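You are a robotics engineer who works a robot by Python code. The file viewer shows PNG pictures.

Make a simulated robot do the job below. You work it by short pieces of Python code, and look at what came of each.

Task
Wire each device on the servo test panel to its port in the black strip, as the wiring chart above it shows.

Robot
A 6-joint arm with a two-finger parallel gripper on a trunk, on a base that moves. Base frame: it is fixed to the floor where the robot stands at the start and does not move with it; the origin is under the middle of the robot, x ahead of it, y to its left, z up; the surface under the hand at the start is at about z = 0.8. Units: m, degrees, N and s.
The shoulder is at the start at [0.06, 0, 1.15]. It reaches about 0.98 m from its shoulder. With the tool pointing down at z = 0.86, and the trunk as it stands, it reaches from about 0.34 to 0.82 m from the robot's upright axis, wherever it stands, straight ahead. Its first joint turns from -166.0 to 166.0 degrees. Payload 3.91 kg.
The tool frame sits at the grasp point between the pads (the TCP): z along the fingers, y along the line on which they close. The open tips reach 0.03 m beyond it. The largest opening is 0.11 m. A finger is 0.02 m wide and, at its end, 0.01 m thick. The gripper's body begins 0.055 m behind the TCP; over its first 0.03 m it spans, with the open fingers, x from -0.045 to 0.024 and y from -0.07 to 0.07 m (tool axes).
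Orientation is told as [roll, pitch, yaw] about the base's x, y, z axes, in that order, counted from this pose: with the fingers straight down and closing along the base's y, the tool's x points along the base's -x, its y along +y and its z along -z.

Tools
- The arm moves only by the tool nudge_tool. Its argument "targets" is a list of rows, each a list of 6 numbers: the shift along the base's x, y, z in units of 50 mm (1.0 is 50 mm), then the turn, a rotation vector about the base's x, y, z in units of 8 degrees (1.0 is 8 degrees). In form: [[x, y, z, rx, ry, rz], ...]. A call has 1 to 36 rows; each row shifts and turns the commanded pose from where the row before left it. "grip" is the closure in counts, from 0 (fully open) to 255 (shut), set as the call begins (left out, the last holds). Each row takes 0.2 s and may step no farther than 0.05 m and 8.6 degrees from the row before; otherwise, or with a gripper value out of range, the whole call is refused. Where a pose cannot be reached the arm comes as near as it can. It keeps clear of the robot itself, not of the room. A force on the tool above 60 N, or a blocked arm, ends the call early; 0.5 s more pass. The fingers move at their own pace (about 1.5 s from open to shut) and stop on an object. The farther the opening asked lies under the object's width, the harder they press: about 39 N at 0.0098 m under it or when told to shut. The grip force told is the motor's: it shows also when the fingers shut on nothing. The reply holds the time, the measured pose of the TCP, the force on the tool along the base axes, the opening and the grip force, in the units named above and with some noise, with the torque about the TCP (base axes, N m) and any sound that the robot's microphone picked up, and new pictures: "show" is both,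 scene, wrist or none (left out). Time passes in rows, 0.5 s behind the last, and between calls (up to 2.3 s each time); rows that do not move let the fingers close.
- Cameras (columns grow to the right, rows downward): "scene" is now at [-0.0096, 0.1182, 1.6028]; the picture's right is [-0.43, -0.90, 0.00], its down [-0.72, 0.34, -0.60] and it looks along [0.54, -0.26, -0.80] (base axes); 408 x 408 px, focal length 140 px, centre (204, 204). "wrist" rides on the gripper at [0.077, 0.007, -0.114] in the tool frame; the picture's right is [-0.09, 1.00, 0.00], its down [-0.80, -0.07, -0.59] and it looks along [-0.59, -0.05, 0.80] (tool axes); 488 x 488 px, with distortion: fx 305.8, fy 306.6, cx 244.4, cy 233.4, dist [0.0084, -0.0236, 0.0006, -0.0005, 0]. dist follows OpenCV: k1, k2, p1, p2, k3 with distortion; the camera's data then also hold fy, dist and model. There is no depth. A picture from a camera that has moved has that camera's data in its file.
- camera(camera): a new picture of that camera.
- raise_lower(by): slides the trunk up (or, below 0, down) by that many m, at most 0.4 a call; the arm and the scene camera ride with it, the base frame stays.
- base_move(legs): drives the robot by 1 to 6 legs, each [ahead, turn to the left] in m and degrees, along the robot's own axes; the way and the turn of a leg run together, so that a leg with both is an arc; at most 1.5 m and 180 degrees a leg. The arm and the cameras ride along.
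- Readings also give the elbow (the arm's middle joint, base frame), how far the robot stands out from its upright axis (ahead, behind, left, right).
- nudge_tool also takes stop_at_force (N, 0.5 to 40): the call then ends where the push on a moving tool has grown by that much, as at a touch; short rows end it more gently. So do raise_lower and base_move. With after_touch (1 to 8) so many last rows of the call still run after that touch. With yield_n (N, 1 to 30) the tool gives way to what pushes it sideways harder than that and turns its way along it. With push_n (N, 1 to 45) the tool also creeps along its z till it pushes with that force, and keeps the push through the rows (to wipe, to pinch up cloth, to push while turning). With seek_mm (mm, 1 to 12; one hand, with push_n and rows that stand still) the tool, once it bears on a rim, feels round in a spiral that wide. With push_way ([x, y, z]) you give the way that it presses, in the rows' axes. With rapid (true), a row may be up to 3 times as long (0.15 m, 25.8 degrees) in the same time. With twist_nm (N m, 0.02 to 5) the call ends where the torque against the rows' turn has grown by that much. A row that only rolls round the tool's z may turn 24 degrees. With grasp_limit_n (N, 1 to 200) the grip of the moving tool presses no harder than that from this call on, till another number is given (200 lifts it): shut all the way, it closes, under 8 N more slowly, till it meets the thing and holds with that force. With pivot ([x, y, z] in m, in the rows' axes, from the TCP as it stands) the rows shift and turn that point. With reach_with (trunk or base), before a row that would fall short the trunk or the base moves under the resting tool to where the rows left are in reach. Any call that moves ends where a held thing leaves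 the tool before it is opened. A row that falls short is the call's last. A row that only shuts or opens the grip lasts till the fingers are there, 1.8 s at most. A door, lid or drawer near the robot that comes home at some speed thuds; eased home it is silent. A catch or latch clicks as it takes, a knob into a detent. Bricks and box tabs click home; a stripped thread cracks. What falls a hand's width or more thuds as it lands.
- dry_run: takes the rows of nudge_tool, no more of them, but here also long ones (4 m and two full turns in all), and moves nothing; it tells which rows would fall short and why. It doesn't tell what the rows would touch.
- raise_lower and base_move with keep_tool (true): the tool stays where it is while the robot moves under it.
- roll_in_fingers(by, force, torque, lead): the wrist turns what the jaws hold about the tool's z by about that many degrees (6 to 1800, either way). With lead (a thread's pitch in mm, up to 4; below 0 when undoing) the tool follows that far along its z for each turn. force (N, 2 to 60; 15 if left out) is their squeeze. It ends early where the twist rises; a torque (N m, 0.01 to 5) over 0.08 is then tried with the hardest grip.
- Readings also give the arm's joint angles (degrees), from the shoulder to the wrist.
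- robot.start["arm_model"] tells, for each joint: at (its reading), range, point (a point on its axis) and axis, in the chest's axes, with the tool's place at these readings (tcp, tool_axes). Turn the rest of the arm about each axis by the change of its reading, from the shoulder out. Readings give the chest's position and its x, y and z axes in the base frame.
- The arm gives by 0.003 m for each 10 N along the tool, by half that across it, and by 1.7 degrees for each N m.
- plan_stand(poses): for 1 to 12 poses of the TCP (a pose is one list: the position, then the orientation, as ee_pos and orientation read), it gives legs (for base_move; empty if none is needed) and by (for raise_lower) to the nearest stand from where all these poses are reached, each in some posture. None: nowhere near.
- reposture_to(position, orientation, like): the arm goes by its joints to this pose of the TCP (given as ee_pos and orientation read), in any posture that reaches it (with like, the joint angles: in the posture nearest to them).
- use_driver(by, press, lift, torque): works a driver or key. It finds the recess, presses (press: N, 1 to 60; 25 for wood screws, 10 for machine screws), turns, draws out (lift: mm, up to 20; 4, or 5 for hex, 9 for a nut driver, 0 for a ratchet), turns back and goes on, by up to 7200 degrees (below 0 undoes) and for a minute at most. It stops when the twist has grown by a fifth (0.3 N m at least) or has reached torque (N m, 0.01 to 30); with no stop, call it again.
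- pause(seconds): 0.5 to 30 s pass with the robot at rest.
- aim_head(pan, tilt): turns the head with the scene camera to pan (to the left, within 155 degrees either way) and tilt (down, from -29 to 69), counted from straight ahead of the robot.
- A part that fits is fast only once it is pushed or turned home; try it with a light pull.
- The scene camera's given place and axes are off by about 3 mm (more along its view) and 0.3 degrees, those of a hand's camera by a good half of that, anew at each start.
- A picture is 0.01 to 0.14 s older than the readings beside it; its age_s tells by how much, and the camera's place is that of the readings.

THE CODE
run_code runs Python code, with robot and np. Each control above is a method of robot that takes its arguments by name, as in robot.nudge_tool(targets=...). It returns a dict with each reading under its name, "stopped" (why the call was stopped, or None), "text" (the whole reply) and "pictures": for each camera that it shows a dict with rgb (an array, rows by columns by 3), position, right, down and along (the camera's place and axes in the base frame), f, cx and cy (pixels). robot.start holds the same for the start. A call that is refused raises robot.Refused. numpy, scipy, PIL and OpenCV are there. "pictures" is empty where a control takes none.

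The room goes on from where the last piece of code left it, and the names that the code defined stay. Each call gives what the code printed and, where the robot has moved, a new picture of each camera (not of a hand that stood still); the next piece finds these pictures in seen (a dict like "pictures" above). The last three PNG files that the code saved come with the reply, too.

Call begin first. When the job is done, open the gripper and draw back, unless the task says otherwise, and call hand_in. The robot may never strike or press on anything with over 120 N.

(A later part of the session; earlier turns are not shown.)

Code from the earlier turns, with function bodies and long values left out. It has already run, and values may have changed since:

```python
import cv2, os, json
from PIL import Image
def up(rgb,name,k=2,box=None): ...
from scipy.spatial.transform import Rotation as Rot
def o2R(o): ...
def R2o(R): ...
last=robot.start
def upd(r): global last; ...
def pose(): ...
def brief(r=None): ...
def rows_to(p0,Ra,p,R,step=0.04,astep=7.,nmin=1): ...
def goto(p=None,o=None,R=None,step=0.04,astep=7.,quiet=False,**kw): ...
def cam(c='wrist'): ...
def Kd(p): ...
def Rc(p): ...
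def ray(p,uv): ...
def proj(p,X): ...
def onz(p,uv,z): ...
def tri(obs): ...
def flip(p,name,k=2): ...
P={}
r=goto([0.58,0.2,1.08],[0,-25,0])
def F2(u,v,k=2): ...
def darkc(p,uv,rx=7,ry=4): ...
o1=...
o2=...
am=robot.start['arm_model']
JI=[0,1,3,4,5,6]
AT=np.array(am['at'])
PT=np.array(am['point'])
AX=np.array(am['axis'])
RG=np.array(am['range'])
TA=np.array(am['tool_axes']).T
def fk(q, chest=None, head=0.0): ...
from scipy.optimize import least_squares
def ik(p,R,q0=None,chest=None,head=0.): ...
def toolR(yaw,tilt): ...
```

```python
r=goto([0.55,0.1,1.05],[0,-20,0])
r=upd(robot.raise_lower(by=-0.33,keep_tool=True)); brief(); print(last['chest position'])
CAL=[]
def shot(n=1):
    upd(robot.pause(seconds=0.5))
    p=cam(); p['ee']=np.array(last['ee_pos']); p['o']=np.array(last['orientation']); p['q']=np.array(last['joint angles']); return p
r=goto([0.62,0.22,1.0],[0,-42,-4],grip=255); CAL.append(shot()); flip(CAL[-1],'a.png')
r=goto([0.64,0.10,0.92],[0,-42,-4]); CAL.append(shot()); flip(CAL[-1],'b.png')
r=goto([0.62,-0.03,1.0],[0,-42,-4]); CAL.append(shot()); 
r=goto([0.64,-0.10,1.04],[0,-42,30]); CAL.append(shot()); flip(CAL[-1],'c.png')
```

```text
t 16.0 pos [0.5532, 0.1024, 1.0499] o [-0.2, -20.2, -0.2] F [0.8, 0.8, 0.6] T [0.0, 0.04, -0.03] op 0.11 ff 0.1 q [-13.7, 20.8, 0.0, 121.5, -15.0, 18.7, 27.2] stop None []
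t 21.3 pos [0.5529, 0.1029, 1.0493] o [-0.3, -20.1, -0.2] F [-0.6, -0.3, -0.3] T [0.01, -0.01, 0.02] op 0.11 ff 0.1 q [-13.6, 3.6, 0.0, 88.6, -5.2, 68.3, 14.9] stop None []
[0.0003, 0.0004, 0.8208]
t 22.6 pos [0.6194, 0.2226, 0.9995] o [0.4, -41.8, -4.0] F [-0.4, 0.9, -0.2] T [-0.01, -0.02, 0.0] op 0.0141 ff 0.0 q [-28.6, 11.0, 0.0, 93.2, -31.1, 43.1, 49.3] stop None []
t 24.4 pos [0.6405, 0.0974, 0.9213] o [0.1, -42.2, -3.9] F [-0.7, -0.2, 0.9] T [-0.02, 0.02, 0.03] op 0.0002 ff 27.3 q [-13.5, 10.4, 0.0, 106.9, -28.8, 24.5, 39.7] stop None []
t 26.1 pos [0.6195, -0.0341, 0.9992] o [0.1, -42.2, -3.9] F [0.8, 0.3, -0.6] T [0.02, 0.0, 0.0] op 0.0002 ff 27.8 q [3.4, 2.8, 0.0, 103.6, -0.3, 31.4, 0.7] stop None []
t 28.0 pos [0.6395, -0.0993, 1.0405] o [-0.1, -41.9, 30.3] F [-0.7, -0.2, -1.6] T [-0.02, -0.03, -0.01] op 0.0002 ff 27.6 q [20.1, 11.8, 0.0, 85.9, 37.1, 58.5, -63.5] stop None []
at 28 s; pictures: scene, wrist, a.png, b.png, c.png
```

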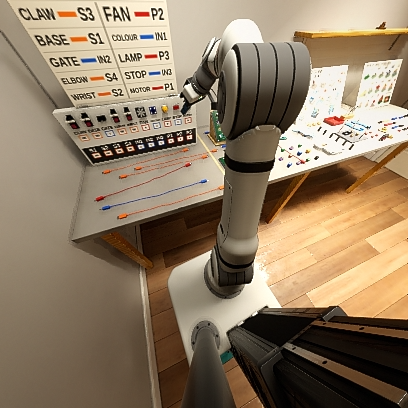

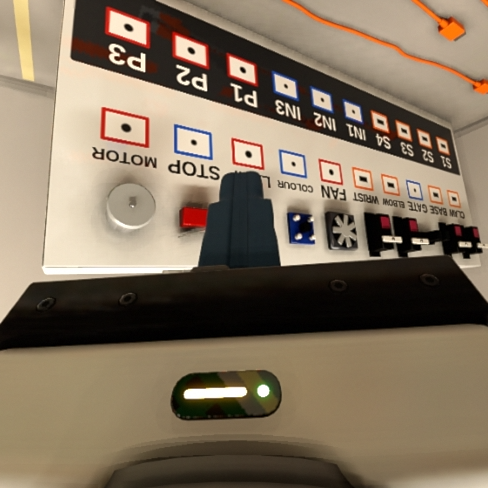

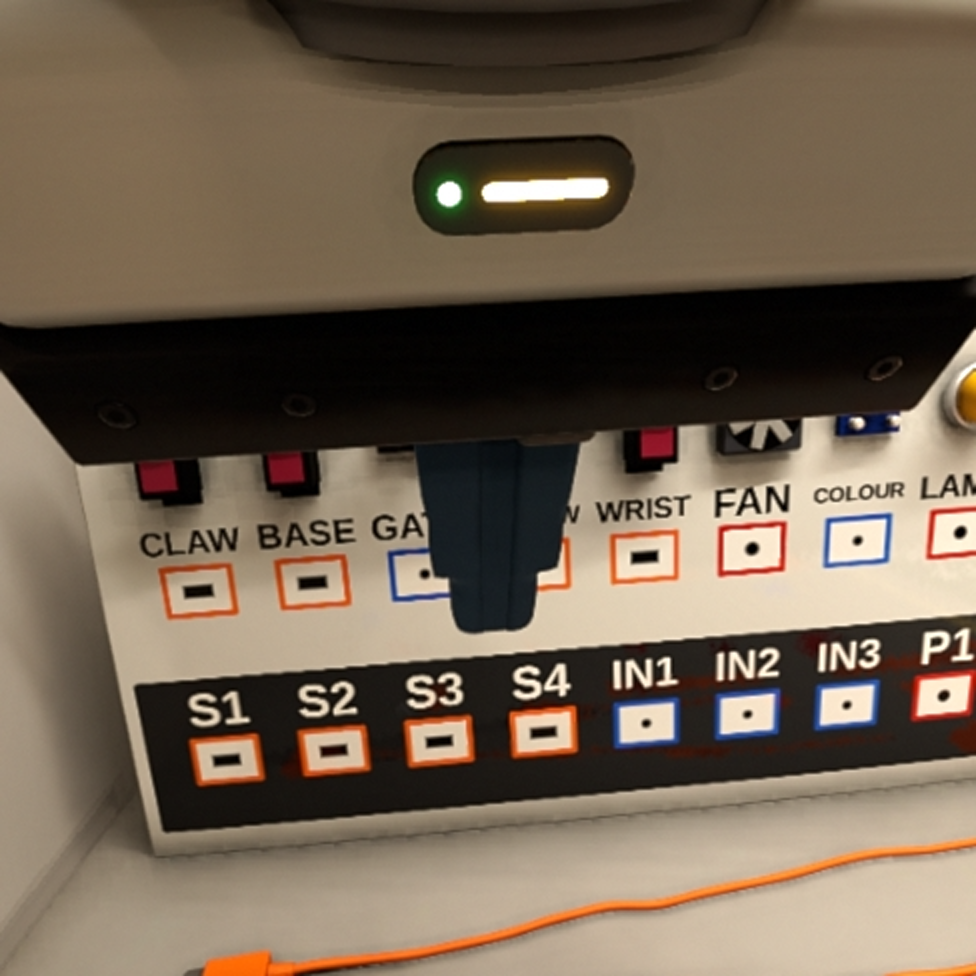

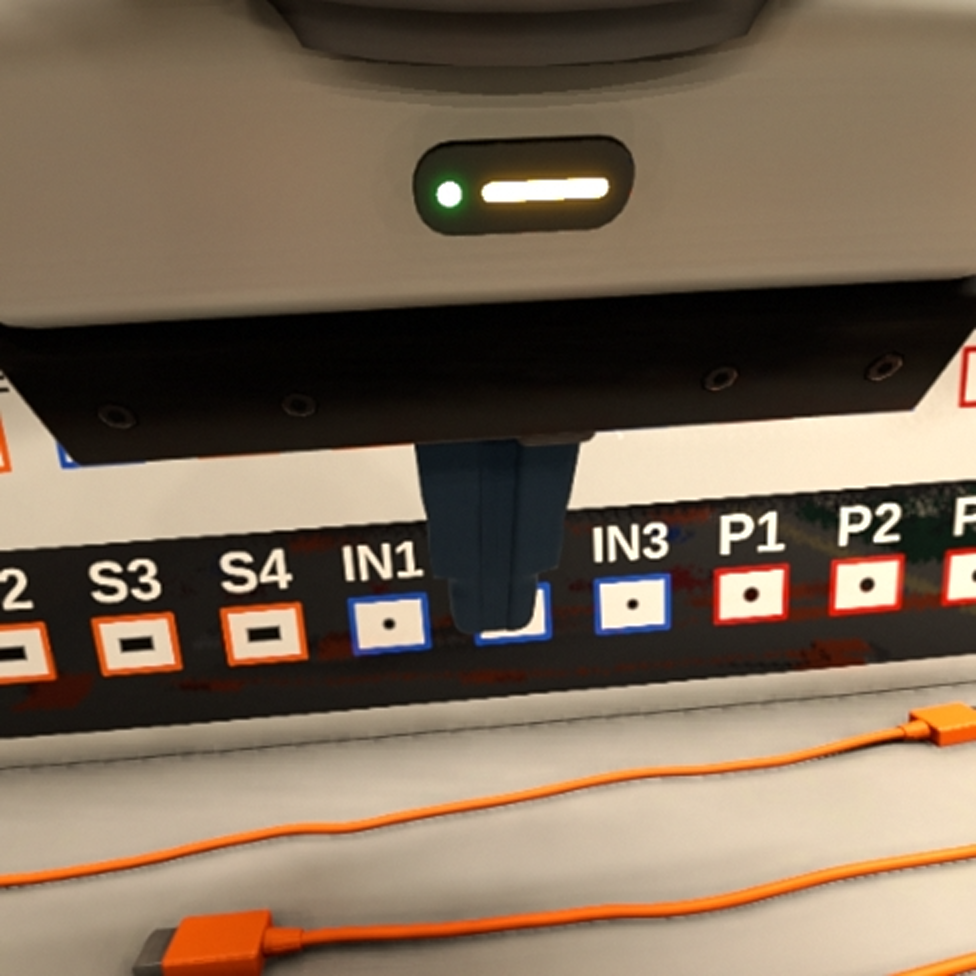

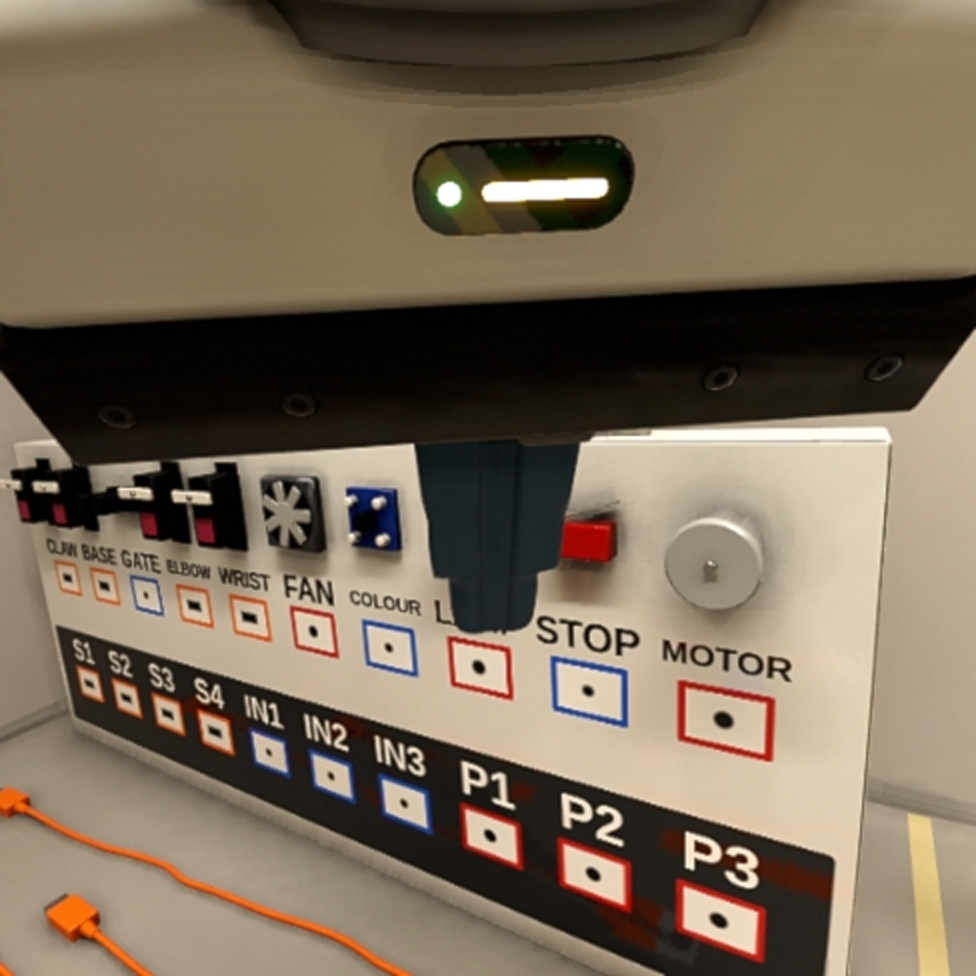

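```python
E=[];Cc=[]
for i in range(8):
    r=upd(robot.pause(seconds=0.5)); E.append(r['ee_pos']+r['orientation']+r['contact_force']+r['joint angles'])
E=np.array(E); print(E.mean(0)); print(E.std(0))
for i in range(4):
    r=robot.camera(camera='wrist'); p=r['pictures']['wrist']; print(r.get('ee_pos'),r.get('orientation'),p['position'],p['along'],p['right'])
print(r['text'])
for p in CAL:
    R=o2R(p['o']); print(R.T@(p['position']-p['ee']),R.T@p['right'],R.T@p['along'])
```

```text
[  0.6395  -0.0987   1.0411  -0.1875 -41.9     30.3      0.275   -0.025    0.0875  20.      11.8      0.      85.9     37.      58.3    -63.3   ]
[0.     0.     0.     0.0331 0.     0.     0.3562 0.4763 0.6153 0.     0.     0.     0.     0.     0.     0.    ]
None None [ 0.5207 -0.1594  1.0746] [ 0.8724  0.4443 -0.204 ] [-0.4422  0.895   0.0584]
None None [ 0.5207 -0.1594  1.0746] [ 0.8724  0.4443 -0.204 ] [-0.4422  0.895   0.0584]
None None [ 0.5207 -0.1594  1.0746] [ 0.8724  0.4443 -0.204 ] [-0.4422  0.895   0.0584]
None None [ 0.5207 -0.1594  1.0746] [ 0.8724  0.4443 -0.204 ] [-0.4422  0.895   0.0584]
taken
[ 0.0767  0.0078 -0.1153] [-0.088   0.9961  0.0008] [-0.5926 -0.0529  0.8038]
[ 0.0772  0.0072 -0.1156] [-0.0885  0.9961 -0.0031] [-0.5926 -0.05    0.8039]
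[ 0.0778  0.0074 -0.1144] [-0.0898  0.9959  0.    ] [-0.5914 -0.0535  0.8046]
[ 0.0768  0.0071 -0.1139] [-0.0905  0.9959 -0.0007] [-0.5913 -0.0533  0.8047]
at 33 s; pictures: scene, wrist
```

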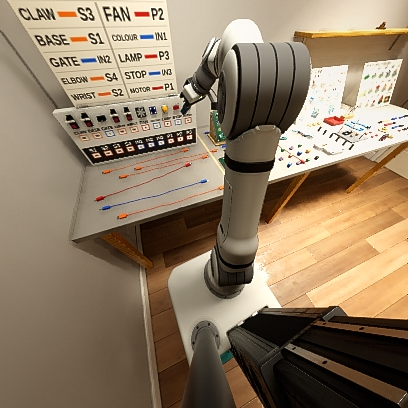

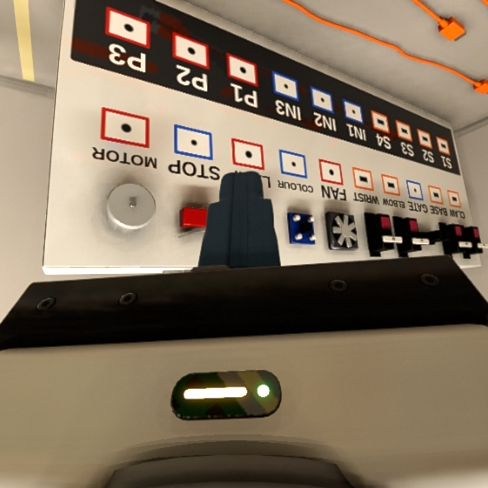

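```python
for p_,o_ in [([0.62,0.0,0.95],[0,-30,20]),([0.62,0.12,1.0],[20,-35,-4]),([0.62,0.12,1.0],[-25,-35,-4]),([0.62,0.17,0.96],[0,-40,-30]),([0.66,0.20,0.93],[0,-40,-4]),([0.56,0.1,1.05],[0,-35,-4]),([0.66,-0.08,0.93],[0,-40,-4])]:
    goto(p_,o_); CAL.append(shot())
def sock(par,row,col):
    # par: x0,y0,z0,yaw,pitch,dz ; col 1..10
    x0,y0,z0,yaw,pit,dz=par[:6]
    t=np.array([-np.sin(np.radians(yaw)),np.cos(np.radians(yaw)),0])
    return np.array([x0,y0,z0+dz*row])+t*pit*(5.5-col)
par0=np.array([0.7607,0.1015,0.8555,-4.27,0.0537,0.0895])
def detect(p,par,prj=None):
    out={}
    prj=prj or proj
    g=p['rgb'].astype(float).mean(2)
    for row in (0,1):
        for col in range(1,11):
            X=sock(par,row,col); 
            if (X-p['position'])@p['along']<0.05: continue
            uv=prj(p,X)
            if not(14<uv[0]<474 and 10<uv[1]<245): continue
            d=np.linalg.norm(X-p['position'])
            t=sock(par,row,col-1)-X; t/=np.linalg.norm(t); zz=np.array([0,0,1.])
            # rectified patch, 0.25mm/px
            c=np.zeros(2); ok=True
            for it in range(3):
                aa,bb=np.meshgrid(np.arange(-46,47)*0.00025+c[0],np.arange(-30,31)*0.00025+c[1])
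                W=prj(p,X+aa.reshape(-1,1)*t+bb.reshape(-1,1)*zz).reshape(aa.shape+(2,)).astype(np.float32)
                w=cv2.remap(g.astype(np.float32),W[...,0],W[...,1],cv2.INTER_LINEAR)
                hi=np.percentile(w,70); 
                m=np.clip((hi-w)/hi-0.2,0,1)
                n,lab=cv2.connectedComponents((m>0).astype(np.uint8))
                if n<2: ok=False;break
                sc=[(m*(lab==i)*np.exp(-((aa-c[0])**2+(bb-c[1])**2)/0.004**2)).sum() for i in range(1,n)]
                m=m*(lab==1+int(np.argmax(sc)))
                c=np.array([(m*aa).sum(),(m*bb).sum()])/m.sum()
            if not ok or hi<110 or m[0].sum()+m[-1].sum()+m[:,0].sum()+m[:,-1].sum()>0 or np.abs(c).max()>0.008: continue
            out[(row,col)]=prj(p,X+c[0]*t+c[1]*zz)
    return out
for p in CAL:
    p['det']=detect(p,par0); print(len(p['det']),end=' ')
Rn=np.array([[-0.089,0.996,-0.0007],[0,0,0],[-0.592,-0.0527,0.8043]]); Rn[1]=np.cross(Rn[2],Rn[0]); Rn=Rn.T; U,_,Vt=np.linalg.svd(Rn); Rn=U@Vt
tn=np.array([0.077,0.0073,-0.1145])
def corr(p,h,mode):
    if mode=='cam': Rw=Rc(p); pos=np.array(p['position'])
    else: R=o2R(p['o']); Rw=R@Rn; pos=p['ee']+R@tn
    q=dict(p); pos=pos+Rw@h[3:6]; Rw=Rw@Rot.from_rotvec(h[:3]).as_matrix()
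    q['position']=pos; q['right'],q['down'],q['along']=Rw.T
    if len(h)>6: q['f']=p['f']*(1+h[6]); q['fy']=p['fy']*(1+h[6]); q['cx']=p['cx']+h[7]; q['cy']=p['cy']+h[8]
    return q
for mode in ('cam','ee'):
  for nh in (6,9):
    def res(x):
        return np.concatenate([(proj(corr(p,x[6:],mode),np.array([sock(x,*k) for k in p['det']]))-np.array(list(p['det'].values()))).ravel() for p in CAL])
    s=least_squares(res,np.r_[par0,np.zeros(nh)],loss='soft_l1',f_scale=0.5,x_scale='jac')
    print('\n',mode,nh,np.sqrt(np.mean(s.fun**2)),np.median(np.abs(s.fun)),s.x[:6].round(5),np.degrees(s.x[6:9]),s.x[9:12]*1000,s.x[12:])
```

```text
t 33.8 pos [0.6189, -0.0008, 0.9456] o [0.0, -29.9, 19.7] F [0.0, 0.2, -0.3] T [0.02, -0.01, -0.01] op 0.0002 ff 27.2 q [4.3, 9.2, 0.0, 100.1, 17.0, 44.1, -33.5] stop None []
t 35.5 pos [0.6205, 0.1211, 1.0021] o [20.1, -35.0, -4.3] F [0.2, 0.6, 0.2] T [0.0, 0.0, 0.03] op 0.0002 ff 28.0 q [-7.7, 6.2, 0.0, 98.1, 20.6, 39.8, -6.1] stop None []
t 37.8 pos [0.6195, 0.1201, 1.0012] o [-25.2, -34.9, -4.0] F [-0.5, -0.1, 0.4] T [0.01, -0.01, 0.03] op 0.0002 ff 27.8 q [-25.0, 14.9, 0.0, 87.8, -42.9, 66.3, 51.2] stop None []
t 39.5 pos [0.6181, 0.1714, 0.9592] o [0.3, -39.8, -30.2] F [-0.2, -0.7, 0.7] T [0.0, 0.04, 0.01] op 0.0002 ff 27.5 q [-28.0, 15.1, 0.0, 93.3, -41.1, 55.5, 77.3] stop None []
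t 41.2 pos [0.663, 0.1996, 0.9319] o [-0.2, -40.2, -3.5] F [0.5, -0.1, -0.6] T [0.01, 0.04, 0.01] op 0.0002 ff 27.9 q [-23.9, 17.7, 0.0, 94.2, -31.4, 35.4, 48.1] stop None []
t 43.1 pos [0.5609, 0.101, 1.047] o [0.3, -34.6, -4.0] F [0.3, -0.7, 0.6] T [-0.02, 0.02, -0.04] op 0.0002 ff 27.9 q [-15.6, -1.6, 0.0, 98.4, -13.9, 50.9, 25.2] stop None []
t 45.2 pos [0.659, -0.0806, 0.9319] o [-0.1, -39.9, -4.1] F [0.0, -0.1, 0.7] T [0.02, 0.02, -0.03] op 0.0002 ff 27.7 q [8.6, 12.1, 0.0, 101.9, 6.6, 26.4, -9.4] stop None []
13 6 11 20 8 12 12 9 7 19 5 
 cam 6 0.6720922683173727 0.31726212465318326 [ 0.7615  0.1044  0.8571 -4.6627  0.0541  0.0902] [-0.1664 -0.2688  0.2412] [ 3.582   1.5491 -1.9382] []

 cam 9 0.6547595076457464 0.356655806261827 [ 0.7613  0.1043  0.8572 -4.6328  0.0541  0.0902] [-0.4537 -0.4187  0.2032] [ 2.9261  1.6036 -1.2649] [-0.0037 -1.5135  1.6116]

 ee 6 0.41163944988368906 0.27377998263732195 [ 0.7611  0.1035  0.854  -4.4508  0.0541  0.0903] [-0.2158 -0.1797  0.069 ] [ 2.5519 -1.3065 -1.5279] []

 ee 9 0.40746822111966546 0.2628477345853071 [ 0.761   0.1033  0.854  -4.4491  0.0541  0.0904] [-0.0377 -0.2426  0.0548] [ 2.3419 -1.5907 -0.6978] [-0.0023 -0.4369 -1.2596]
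at 46 s; pictures: scene, wrist
```

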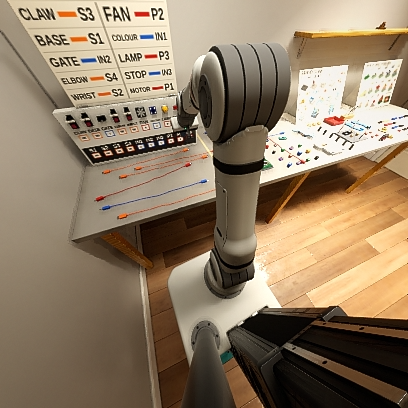

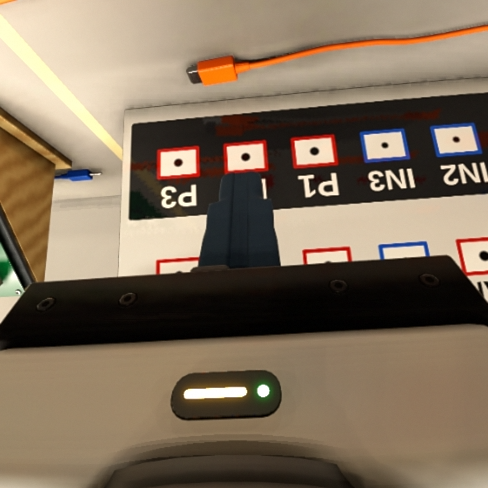

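```python
def corr(p,h=None,w=0.25):
    h=H if h is None else h
    R=o2R(p['o']); Rw=R@Rn; pos=p['ee']+R@tn
    R1=Rc(p); Rw=Rot.from_rotvec(w*Rot.from_matrix(R1@Rw.T).as_rotvec()).as_matrix()@Rw; pos=pos*(1-w)+w*np.array(p['position'])
    q=dict(p); pos=pos+Rw@h[3:6]; Rw=Rw@Rot.from_rotvec(h[:3]).as_matrix()
    q['position']=pos; q['right'],q['down'],q['along']=Rw.T
    return q
for w in (0,0.25,0.5,0.75):
    def res(x):
        return np.concatenate([(proj(corr(p,x[6:],w),np.array([sock(x,*k) for k in p['det']]))-np.array(list(p['det'].values()))).ravel() for p in CAL])
    s=least_squares(res,np.r_[par0,np.zeros(6)],loss='soft_l1',f_scale=0.5,x_scale='jac')
    print(w,np.sqrt(np.mean(s.fun**2)),np.median(np.abs(s.fun)),s.x[:6].round(5),np.degrees(s.x[6:9]),s.x[9:12]*1000)
    if w==0.25: PAR=s.x[:6].copy(); H=s.x[6:].copy()
# free poses
def pnp(p,par,det,prior=1.):
    def res(h):
        q=dict(p); Rw=Rc(p); q['position']=p['position']+Rw@h[3:]; q['right'],q['down'],q['along']=(Rw@Rot.from_rotvec(h[:3]).as_matrix()).T
        e=(np.atleast_2d(proj(q,np.array([sock(par,*k) for k in det])))-np.array(list(det.values()))).ravel()/0.12
        return np.r_[e,prior*h[:3]/np.radians(0.2),prior*h[3:]/0.0008],q
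    s=least_squares(lambda h:res(h)[0],np.zeros(6),loss='soft_l1',x_scale=[1,1,1,.2,.2,.2])
    return res(s.x)[1],s.x,np.sqrt(np.mean(s.fun[:-6]**2))*0.12
for p in CAL:
    q,h,e=pnp(corr(p),PAR,p['det']); print(np.degrees(h[:3]).round(2),(h[3:]*1000).round(2),round(e,2))
flip(CAL[7],'a.png'); flip(CAL[9],'b.png')
goto([0.62,0.0,0.95],[0,-10,-4],grip=130)
goto([0.66,0.20,0.87],[0,-5,-4]); P['u1']=shot(); flip(P['u1'],'c.png')
```

```text
0 0.41163944988368906 0.27377998263732195 [ 0.7611  0.1035  0.854  -4.4508  0.0541  0.0903] [-0.2158 -0.1797  0.069 ] [ 2.5519 -1.3065 -1.5279]
0.25 0.37503051278204186 0.23208154188918684 [ 0.7612  0.1037  0.855  -4.5027  0.0541  0.0903] [-0.1954 -0.1908  0.1143] [ 2.7107 -0.3114 -1.5242]
0.5 0.4204121585930818 0.235298115062335 [ 0.7613  0.104   0.8557 -4.565   0.0541  0.0902] [-0.1911 -0.2244  0.1565] [ 3.1432  0.1941 -1.6398]
0.75 0.5296019596632343 0.271753360198673 [ 0.7614  0.1043  0.8563 -4.6188  0.0541  0.0902] [-0.1844 -0.2521  0.1988] [ 3.449   0.782  -1.7769]
[-0.02 -0.03 -0.04] [-0.12  0.6   0.02] 0.03
[ 0.03 -0.03  0.01] [ 0.05 -0.08 -0.1 ] 0.02
[ 0.03 -0.09  0.04] [ 0.47  0.17 -0.07] 0.03
[-0.05 -0.02  0.04] [-0.07 -0.49 -0.27] 0.03
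[-0.01 -0.03  0.02] [ 0.75  0.13 -0.32] 0.02
[ 0.05 -0.08  0.02] [ 1.3  -0.19  0.21] 0.03
[ 0.1   0.06 -0.03] [ 0.15  0.81 -0.02] 0.04
[ 0.07  0.02 -0.07] [-0.01 -0.08  0.36] 0.04
[-0.02 -0.08 -0.02] [ 0.35 -0.05  0.26] 0.04
[ 0.   -0.06 -0.01] [ 0.11 -0.05 -0.05] 0.03
[-0.03 -0.07 -0.04] [0.03 0.04 0.22] 0.02
t 47.1 pos [0.621, -0.0013, 0.9504] o [-0.2, -10.1, -4.3] F [0.5, -0.1, 0.1] T [-0.01, 0.0, -0.02] op 0.0537 ff 0.0 q [-0.3, 17.4, 0.0, 84.5, -1.1, 68.0, 4.9] stop None []
t 48.7 pos [0.6585, 0.2, 0.8739] o [0.0, -5.3, -3.9] F [0.1, 0.1, -0.6] T [-0.01, -0.05, -0.03] op 0.0537 ff 0.1 q [-19.1, 32.6, 0.0, 72.5, -2.1, 70.1, 23.6] stop None []
at 49 s; pictures: scene, wrist, a.png, b.png, c.png
```

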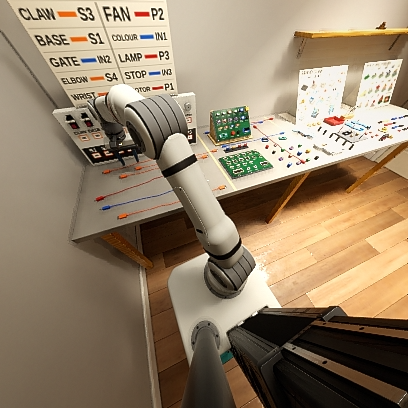

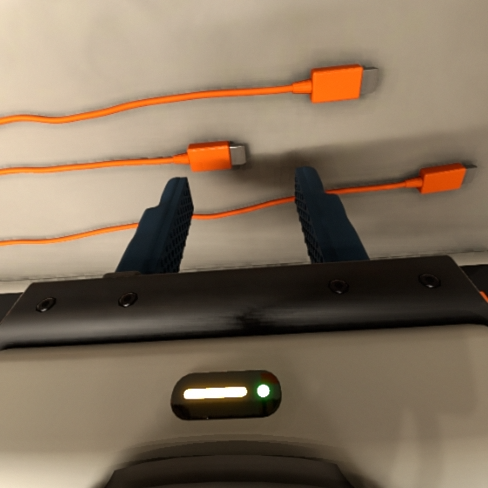

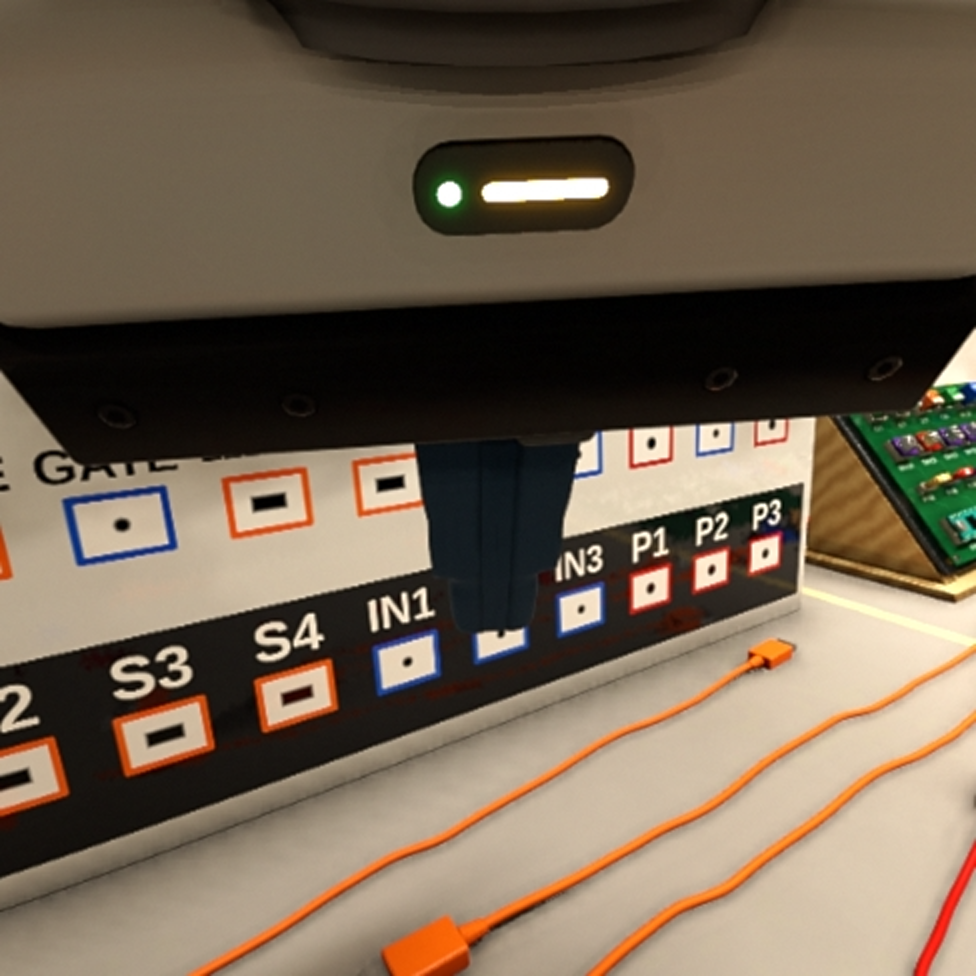

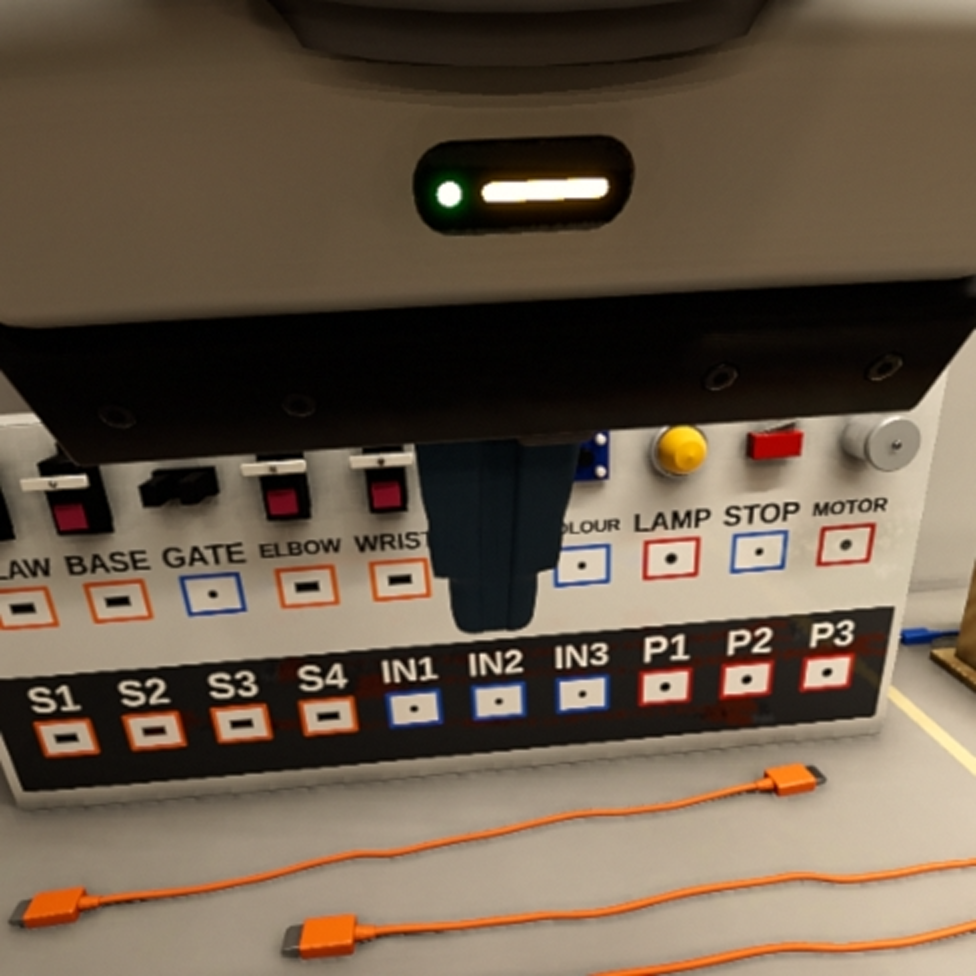

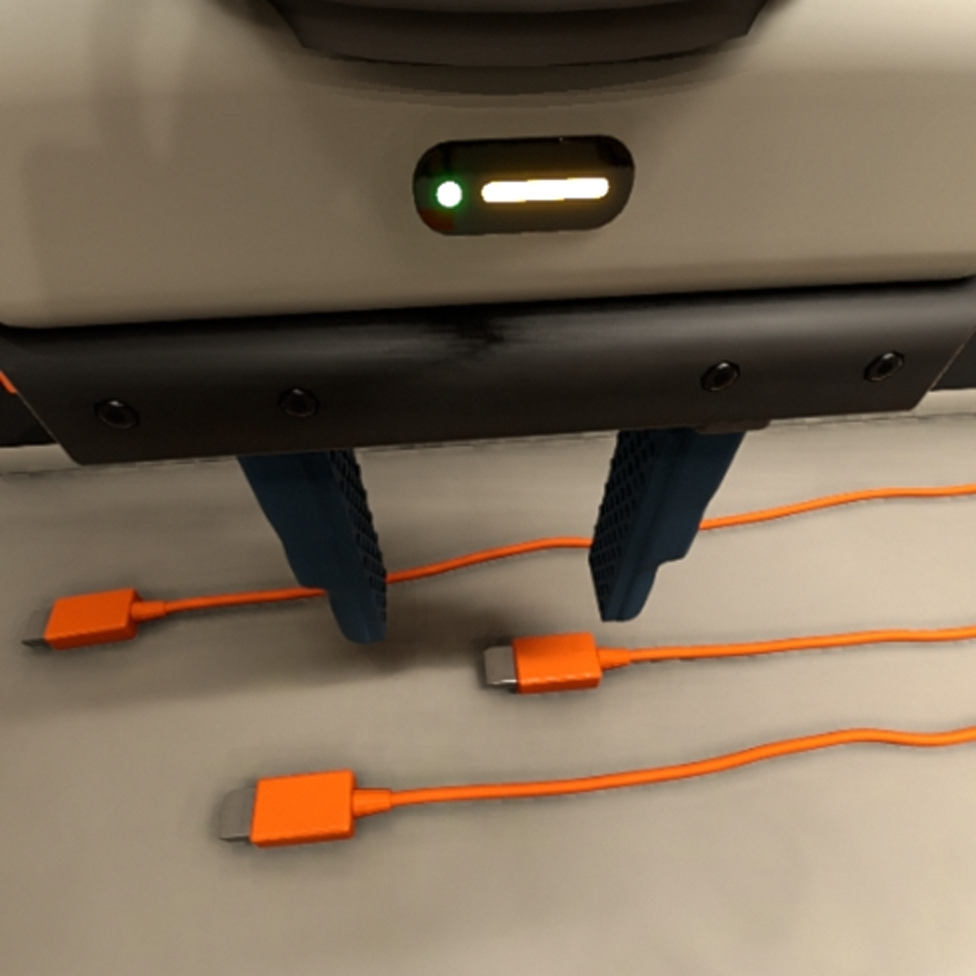

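```python
def pframe(par=None):
    par=PAR if par is None else par
    a=np.radians(par[3]); return np.array([np.cos(a),np.sin(a),0]),np.array([-np.sin(a),np.cos(a),0])
N,T=pframe(); Z=np.array([0,0,1.])
def inpanel(X): d=X-PAR[:3]; return np.array([d@N,d@T,X[2]])
CQ=[pnp(corr(p),PAR,p['det'])[0] for p in CAL]
print('wrist horn',inpanel(tri([(CQ[3],F2(190,497)),(CQ[9],F2(381,461))])[0]))
print('motor shaft',inpanel(tri([(CQ[3],F2(708,574)),(CQ[9],F2(899,445))])[0]))
print('lamp',inpanel(tri([(P['p2'],F2(914,461)),(CQ[9],F2(686,452)),(P['p1'],F2(536,492))])[0]))
def rect(p,X,a,b,w,h,res):
    aa,bb=np.meshgrid(np.arange(-w,w+1)*res,np.arange(-h,h+1)*res)
    W=proj(p,X+aa.reshape(-1,1)*a+bb.reshape(-1,1)*b).reshape(aa.shape+(2,)).astype(np.float32)
    return cv2.remap(p['rgb'],W[...,0],W[...,1],cv2.INTER_CUBIC)
ims=[]
for cols in [(1,2,3,4),(5,6,7),(8,9,10)]:
    L=[]
    for p,q in zip(CAL,CQ):
        for (r_,c_) in p['det']:
            if r_==0 and c_ in cols and np.linalg.norm(q['position']-sock(PAR,0,c_))<0.28: L.append(rect(q,sock(PAR,0,c_),-T,-Z,200,160,0.0001).astype(float))
    print(len(L)); ims.append(np.mean(L,0).astype(np.uint8))
Image.fromarray(np.hstack(ims)).save('a.png')
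q=corr(P['u1'])
X=onz(q,F2(302,805),0.81); print(X)
Image.fromarray(np.vstack([rect(q,onz(q,F2(*uv),0.81),-T,-N,400,180,0.0001) for uv in [(302,805),(556,660)]])).save('b.png')
up(P['u1']['rgb'][::-1,::-1].copy(),'c.png',5,(100,290,330,440))
```

```text
wrist horn [-0.0254  0.027   1.0235]
motor shaft [-0.031  -0.2432  1.013 ]
lamp [-0.0166 -0.1367  1.013 ]
2
3
3
[0.6282 0.2573 0.81  ]
at 49 s; pictures: a.png, b.png, c.png
```

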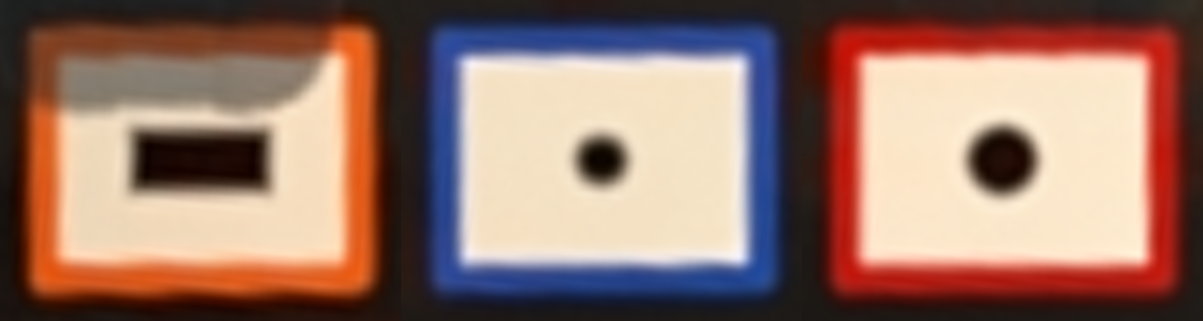

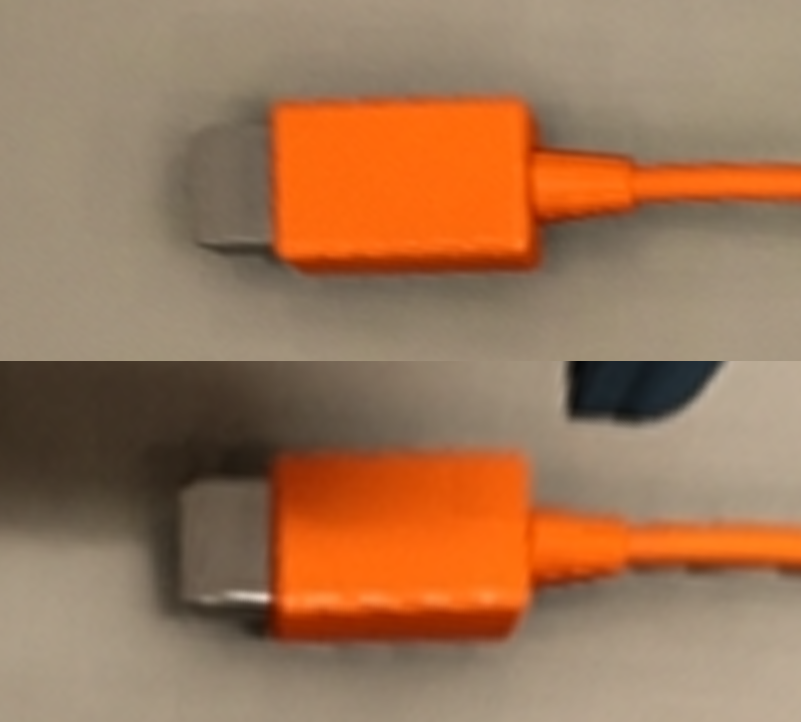

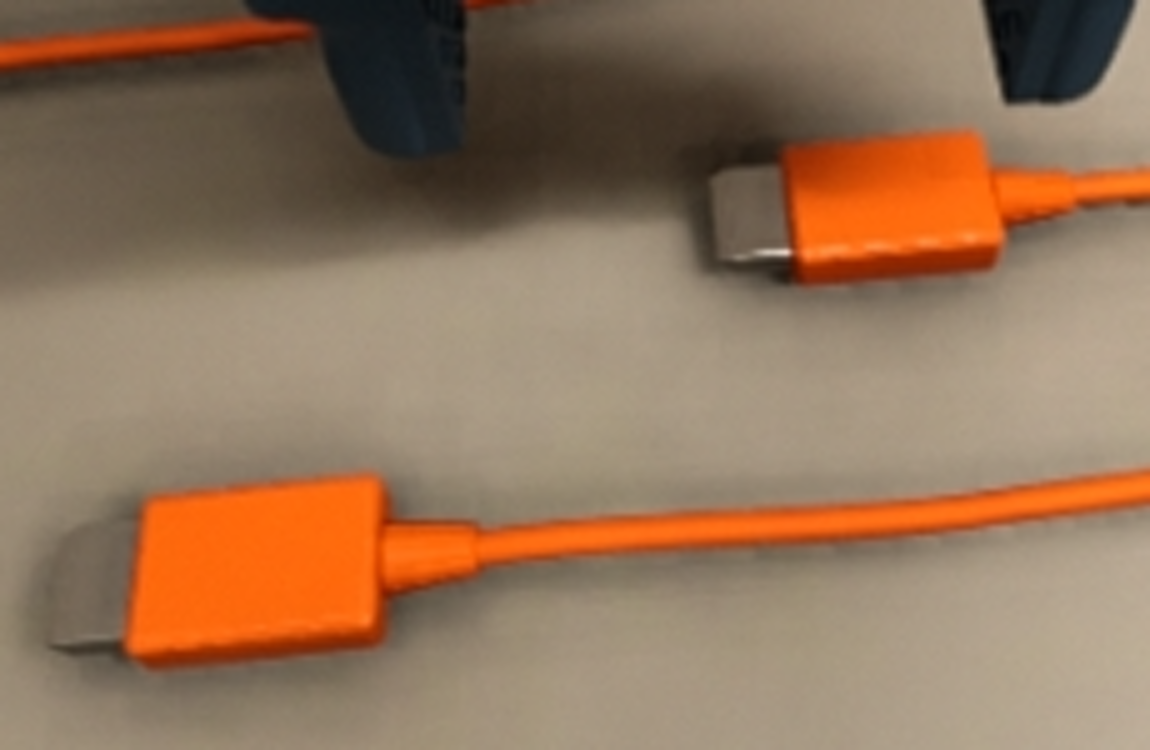

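```python
for p in CAL: print(p['ee'],p['o'])
ZT=0.80
def W(n,t,z): return np.array([PAR[0],PAR[1],0])+n*N+t*T+z*Z
GB=np.array([[x,y,z] for x in(-0.045,0.024) for y in(-0.07,0,0.07) for z in(-0.055,-0.085,-0.13)])
def clear(q,p,R,chest=None,head=0.):
    _,_,pts=fk(q,chest,head)
    S=[(p+R@g,0.,'body') for g in GB]+[(p+R@np.array([0.077,0.007,-0.114]),0.03,'cam')]
    S+=[(p+R@np.array([x,0,0.03]),0.,'tip') for x in(-.01,.01)]
    sh,el,wr=pts[1],pts[3],pts[5]
    S+=[(sh+(el-sh)*a,0.085,'upper') for a in np.linspace(0,1,6)]+[(el+(wr-el)*a,0.065,'fore') for a in np.linspace(0,1,6)]+[(wr+R[:,2]*0.04,0.055,'wrist')]
    out={}
    def box(x,lo,hi):
        d=np.maximum(np.array(lo)-x,x-np.array(hi)); return np.linalg.norm(np.maximum(d,0))+min(d.max(),0)
    for X,r,nm in S:
        x=inpanel(X)
        for on,lo,hi in OBS:
            d=box(x,lo,hi)-r
            if nm=='tip' and on in('table','panel'): continue
            if d<out.get('d',9): out={'d':round(d,4),'w':nm+'/'+on}
    return out
OBS=[('table',[-0.425,-3,0.74],[0.25,0.34,0.80]),('panel',[0,-0.29,0.8],[0.1,0.29,1.07]),('dev',[-0.031,-0.27,0.99],[0,0.27,1.03]),('chart',[0.02,-0.25,1.0],[0.1,0.25,1.5]),('wallL',[-3,0.335,0],[3,1,3]),('wallB',[0.19,-3,0],[1,3,3]),('stand',[-0.05,-0.62,0.8],[0.08,-0.37,0.94])]
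def check(p,R,p0=None,Ra=None,q0=None,verbose=False):
    if p0 is None: p0,Ra=pose()
    q=np.array(last['joint angles'] if q0 is None else q0)
    rv=Rot.from_matrix(R@Ra.T).as_rotvec(); n=int(max(2,np.linalg.norm(p-p0)/0.04,np.linalg.norm(rv)/0.15))+1
    worst={'d':9}; bad=[]
    for a in np.linspace(0,1,n+1)[1:]:
        pp=p0+(p-p0)*a; RR=Rot.from_rotvec(rv*a).as_matrix()@Ra
        q,e=ik(pp,RR,q)
        if e>0.05: bad.append('reach')
        if any(q[j]<RG[j][0]+2 or q[j]>RG[j][1]-2 for j in JI): bad.append('limit')
        if abs(q[5])<10: bad.append('sing')
        c=clear(q,pp,RR)
        if c['d']<worst['d']: worst=c
    if verbose: print(np.round(q),worst,set(bad))
    return q,worst,set(bad)
def mv(p=None,R=None,margin=0.008,settle=0,quiet=True,step=0.04,astep=7.,**kw):
    p0,Ra=pose(); p=p0 if p is None else np.array(p,float); R=Ra if R is None else R
    q,w,bad=check(p,R)
    if bad or w['d']<margin: raise RuntimeError(f'path {np.round(q)} {w} {bad}')
    r=goto(p,R=R,quiet=quiet,step=step,astep=astep,**kw)
    if r['stopped'] and 'stop_at_force' not in kw: brief(r); raise RuntimeError('stopped '+str(r['stopped']))
    if np.linalg.norm(np.array(r['ee_pos'])-p)>0.012 and not r['stopped']: print(r['text']); raise RuntimeError('fell short')
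    for i in range(settle):
        upd(robot.pause(seconds=0.5)); r=goto(p,R=R,quiet=quiet)
    return r
YP=PAR[3]
mv([0.60,0.18,0.92],toolR(YP,5),quiet=False)
mv([0.50,0.12,0.88],toolR(YP+90,42),quiet=False)
for i in range(2): brief(upd(robot.pause(seconds=0.5)))
for d in [(0,0,0),(0.001,0,0),(0.001,0,0),(-0.001,0,0),(-0.001,0,0),(0,0,0.001),(0,0,0.001),(0,0,-0.001),(0,0,-0.001)]:
    r=upd(robot.nudge_tool(targets=[[d[0]/.05,d[1]/.05,d[2]/.05,0,0,0],[0]*6])); print(d,r['ee_pos'],r['orientation'],cam()['position'])
```

```text
[0.6195 0.2229 0.9997] [  0.2 -41.7  -3.8]
[0.6411 0.0979 0.9208] [  0.  -42.2  -4. ]
[ 0.6196 -0.0339  0.999 ] [  0.  -42.2  -3.9]
[ 0.6395 -0.0987  1.0412] [ -0.2 -41.9  30.3]
[ 0.6191 -0.0005  0.9453] [  0.  -30.   19.8]
[0.6206 0.1206 1.0018] [ 20.2 -35.   -4.2]
[0.62   0.1204 1.001 ] [-25.2 -34.9  -4.1]
[0.6176 0.1711 0.9593] [  0.  -40.  -29.9]
[0.663  0.1993 0.9318] [ -0.2 -40.2  -3.6]
[0.5605 0.1007 1.0472] [  0.2 -34.6  -4. ]
[ 0.6592 -0.0803  0.9317] [  0.  -39.9  -4.2]
t 50.1 pos [0.5979, 0.1829, 0.9175] o [0.2, -5.2, -4.3] F [0.0, -0.1, -0.1] T [0.0, -0.01, -0.03] op 0.0537 ff 0.1 q [-19.5, 21.6, 0.0, 83.0, -2.1, 70.5, 24.4] stop None []
t 53.4 pos [0.5019, 0.1188, 0.8797] o [-0.2, -42.0, 85.5] F [0.5, 0.0, 0.9] T [0.0, -0.03, -0.01] op 0.0537 ff 0.1 q [2.5, 9.6, 0.0, 114.8, 48.2, 63.7, -113.3] stop None []
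t 53.9 pos [0.5023, 0.1189, 0.8796] o [-0.1, -41.8, 85.2] F [-0.9, 0.4, 0.3] T [-0.01, 0.05, 0.0] op 0.0537 ff 0.1 q [2.4, 9.6, 0.0, 114.8, 48.1, 63.7, -113.2] stop None []
t 54.4 pos [0.5023, 0.1189, 0.8796] o [-0.1, -41.8, 85.2] F [0.1, -0.2, -0.1] T [-0.01, 0.01, 0.01] op 0.0537 ff 0.0 q [2.4, 9.6, 0.0, 114.7, 48.1, 63.7, -113.1] stop None []
(0, 0, 0) [0.5023, 0.1189, 0.8796] [-0.1, -41.8, 85.2] [ 0.4822 -0.0139  0.9134]
(0.001, 0, 0) [0.5028, 0.1184, 0.8784] [-0.1, -41.8, 85.2] [ 0.4842 -0.0142  0.9127]
(0.001, 0, 0) [0.5035, 0.1176, 0.8774] [-0.1, -41.8, 85.2] [ 0.4856 -0.0158  0.9129]
(-0.001, 0, 0) [0.5035, 0.1185, 0.8793] [-0.1, -41.8, 85.2] [ 0.4852 -0.0138  0.9134]
(-0.001, 0, 0) [0.503, 0.1179, 0.8789] [-0.1, -41.8, 85.2] [ 0.4831 -0.0136  0.9125]
(0, 0, 0.001) [0.5026, 0.1181, 0.8795] [-0.1, -41.8, 85.2] [ 0.4841 -0.0126  0.9147]
(0, 0, 0.001) [0.5013, 0.1177, 0.8803] [-0.1, -41.8, 85.2] [ 0.4838 -0.014   0.915 ]
(0, 0, -0.001) [0.5012, 0.1176, 0.8793] [-0.1, -41.8, 85.2] [ 0.4843 -0.0152  0.9138]
(0, 0, -0.001) [0.5016, 0.1189, 0.8799] [-0.1, -41.8, 85.2] [ 0.4842 -0.0136  0.9137]
at 59 s; pictures: scene, wrist
```

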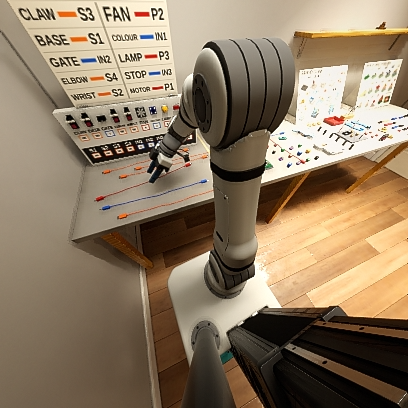

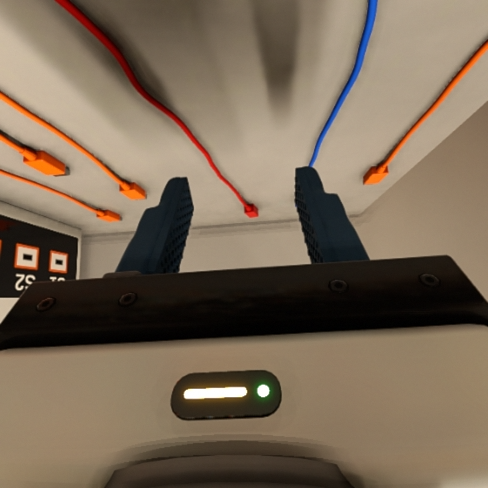

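```python
def rel(d,n=1,rv=(0,0,0),zeros=0,**kw):
    row=[float(x) for x in list(np.array(d)/n/0.05)+list(np.array(rv)/n/8)]
    return upd(robot.nudge_tool(targets=[row]*n+[[0]*6]*zeros,**kw))
mv([0.50,0.12,0.840],toolR(YP+90,42),grip=188,quiet=False)
for i in range(3):
    r=rel([0,0,-0.016 if i==0 else -0.006],n=20 if i==0 else 12,stop_at_force=2.5); brief(r)
    if i==0: print(r['text'])
    r=upd(robot.pause(seconds=0.5)); brief(r)
    if i==0: P['t0']=shot()
    r=rel([0,0,0.004],zeros=1); brief(r)
flip(P['t0'],'a.png')
```

```text
t 60.1 pos [0.5015, 0.1175, 0.8404] o [-0.1, -42.0, 85.8] F [-0.7, 0.1, 0.0] T [-0.02, -0.02, -0.02] op 0.029 ff 0.0 q [2.5, 12.6, 0.0, 117.7, 50.4, 60.1, -118.6] stop None []
t 63.6 pos [0.5022, 0.1191, 0.8287] o [0.0, -42.0, 85.7] F [0.0, -0.6, 0.9] T [-0.04, 0.04, 0.02] op 0.0289 ff 0.1 q [2.3, 13.7, 0.0, 118.3, 51.2, 59.0, -120.0] stop stopped in row 15: the force on the tool changed by as much as was asked; the commanded pose now lies on the row's line, as far along as the tool got []
clock: 63.6
ee_pos: [0.5022, 0.1191, 0.8287]
orientation: [0.0, -42.0, 85.7]
contact_force: [0.0, -0.6, 0.9]
wrist_torque: [-0.04, 0.04, 0.02]
opening: 0.0289
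finger_force: 0.1
joint angles: [2.3, 13.7, 0.0, 118.3, 51.2, 59.0, -120.0]
elbow: [0.1883, -0.0035, 1.2005]
joints allow a turn about the tool's z of: [290.0, -50.0]
trunk travel left (down, up): [-0.247, 0.363]
robot x, y, heading: [0.0032, -0.0027, 0.1]
stands out: [0.556, 0.26, 0.263, 0.263]
chest position: [0.0003, 0.0004, 0.8209]
chest axes: [[1.0, 0.0, -0.0001], [0.0, 1.0, 0.0], [0.0001, 0.0, 1.0]]
head pan, tilt: [-25.5, 53.2]
stopped in row 15: the force on the tool changed by as much as was asked; the commanded pose now lies on the row's line, as far along as the tool got
t 64.2 pos [0.5022, 0.1191, 0.8287] o [-0.1, -41.9, 85.6] F [-0.2, -0.7, 0.7] T [0.05, -0.02, -0.01] op 0.0289 ff 0.2 q [2.3, 13.7, 0.0, 118.3, 51.2, 58.9, -120.0] stop None []
t 65.1 pos [0.5009, 0.1187, 0.8319] o [-0.1, -41.9, 85.7] F [-0.3, -0.3, 0.2] T [0.0, 0.01, 0.0] op 0.0292 ff 0.1 q [2.2, 13.3, 0.0, 118.3, 51.0, 59.1, -119.6] stop None []
t 67.8 pos [0.5026, 0.1184, 0.8285] o [-0.1, -41.9, 85.6] F [-0.3, 0.2, 1.0] T [0.0, 0.02, -0.02] op 0.0292 ff 0.0 q [2.5, 13.7, 0.0, 118.3, 51.2, 59.0, -120.1] stop stopped in row 11: the force on the tool changed by as much as was asked; the commanded pose now lies on the row's line, as far along as the tool got []
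t 68.3 pos [0.5013, 0.119, 0.8276] o [-0.1, -41.9, 85.7] F [1.1, -2.4, 1.3] T [0.0, 0.01, 0.0] op 0.0292 ff 0.5 q [2.3, 13.6, 0.0, 118.4, 51.2, 58.9, -120.0] stop None []
t 69.1 pos [0.5008, 0.12, 0.8334] o [-0.1, -41.9, 85.7] F [-0.2, -0.4, -0.4] T [-0.03, 0.01, 0.0] op 0.0291 ff 0.0 q [2.3, 13.2, 0.0, 118.1, 50.9, 59.4, -119.4] stop None []
t 72.3 pos [0.5012, 0.1196, 0.8288] o [-0.1, -41.9, 85.6] F [0.5, -0.1, 0.4] T [0.01, -0.01, 0.03] op 0.0291 ff 0.2 q [2.3, 13.6, 0.0, 118.5, 51.3, 58.9, -120.1] stop stopped in row 12: the force on the tool changed by as much as was asked; the commanded pose now lies on the row's line, as far along as the tool got []
t 72.8 pos [0.5012, 0.1196, 0.8288] o [-0.1, -41.9, 85.6] F [-0.8, -0.5, -0.1] T [0.03, 0.02, 0.01] op 0.0291 ff 0.0 q [2.3, 13.6, 0.0, 118.5, 51.2, 58.9, -120.1] stop None []
t 73.2 pos [0.5013, 0.1182, 0.8332] o [-0.1, -41.9, 85.7] F [-0.2, 0.5, -0.6] T [0.02, 0.01, 0.0] op 0.0291 ff 0.0 q [2.3, 13.3, 0.0, 118.1, 50.9, 59.3, -119.5] stop None []
at 73 s; pictures: scene, wrist, a.png
```

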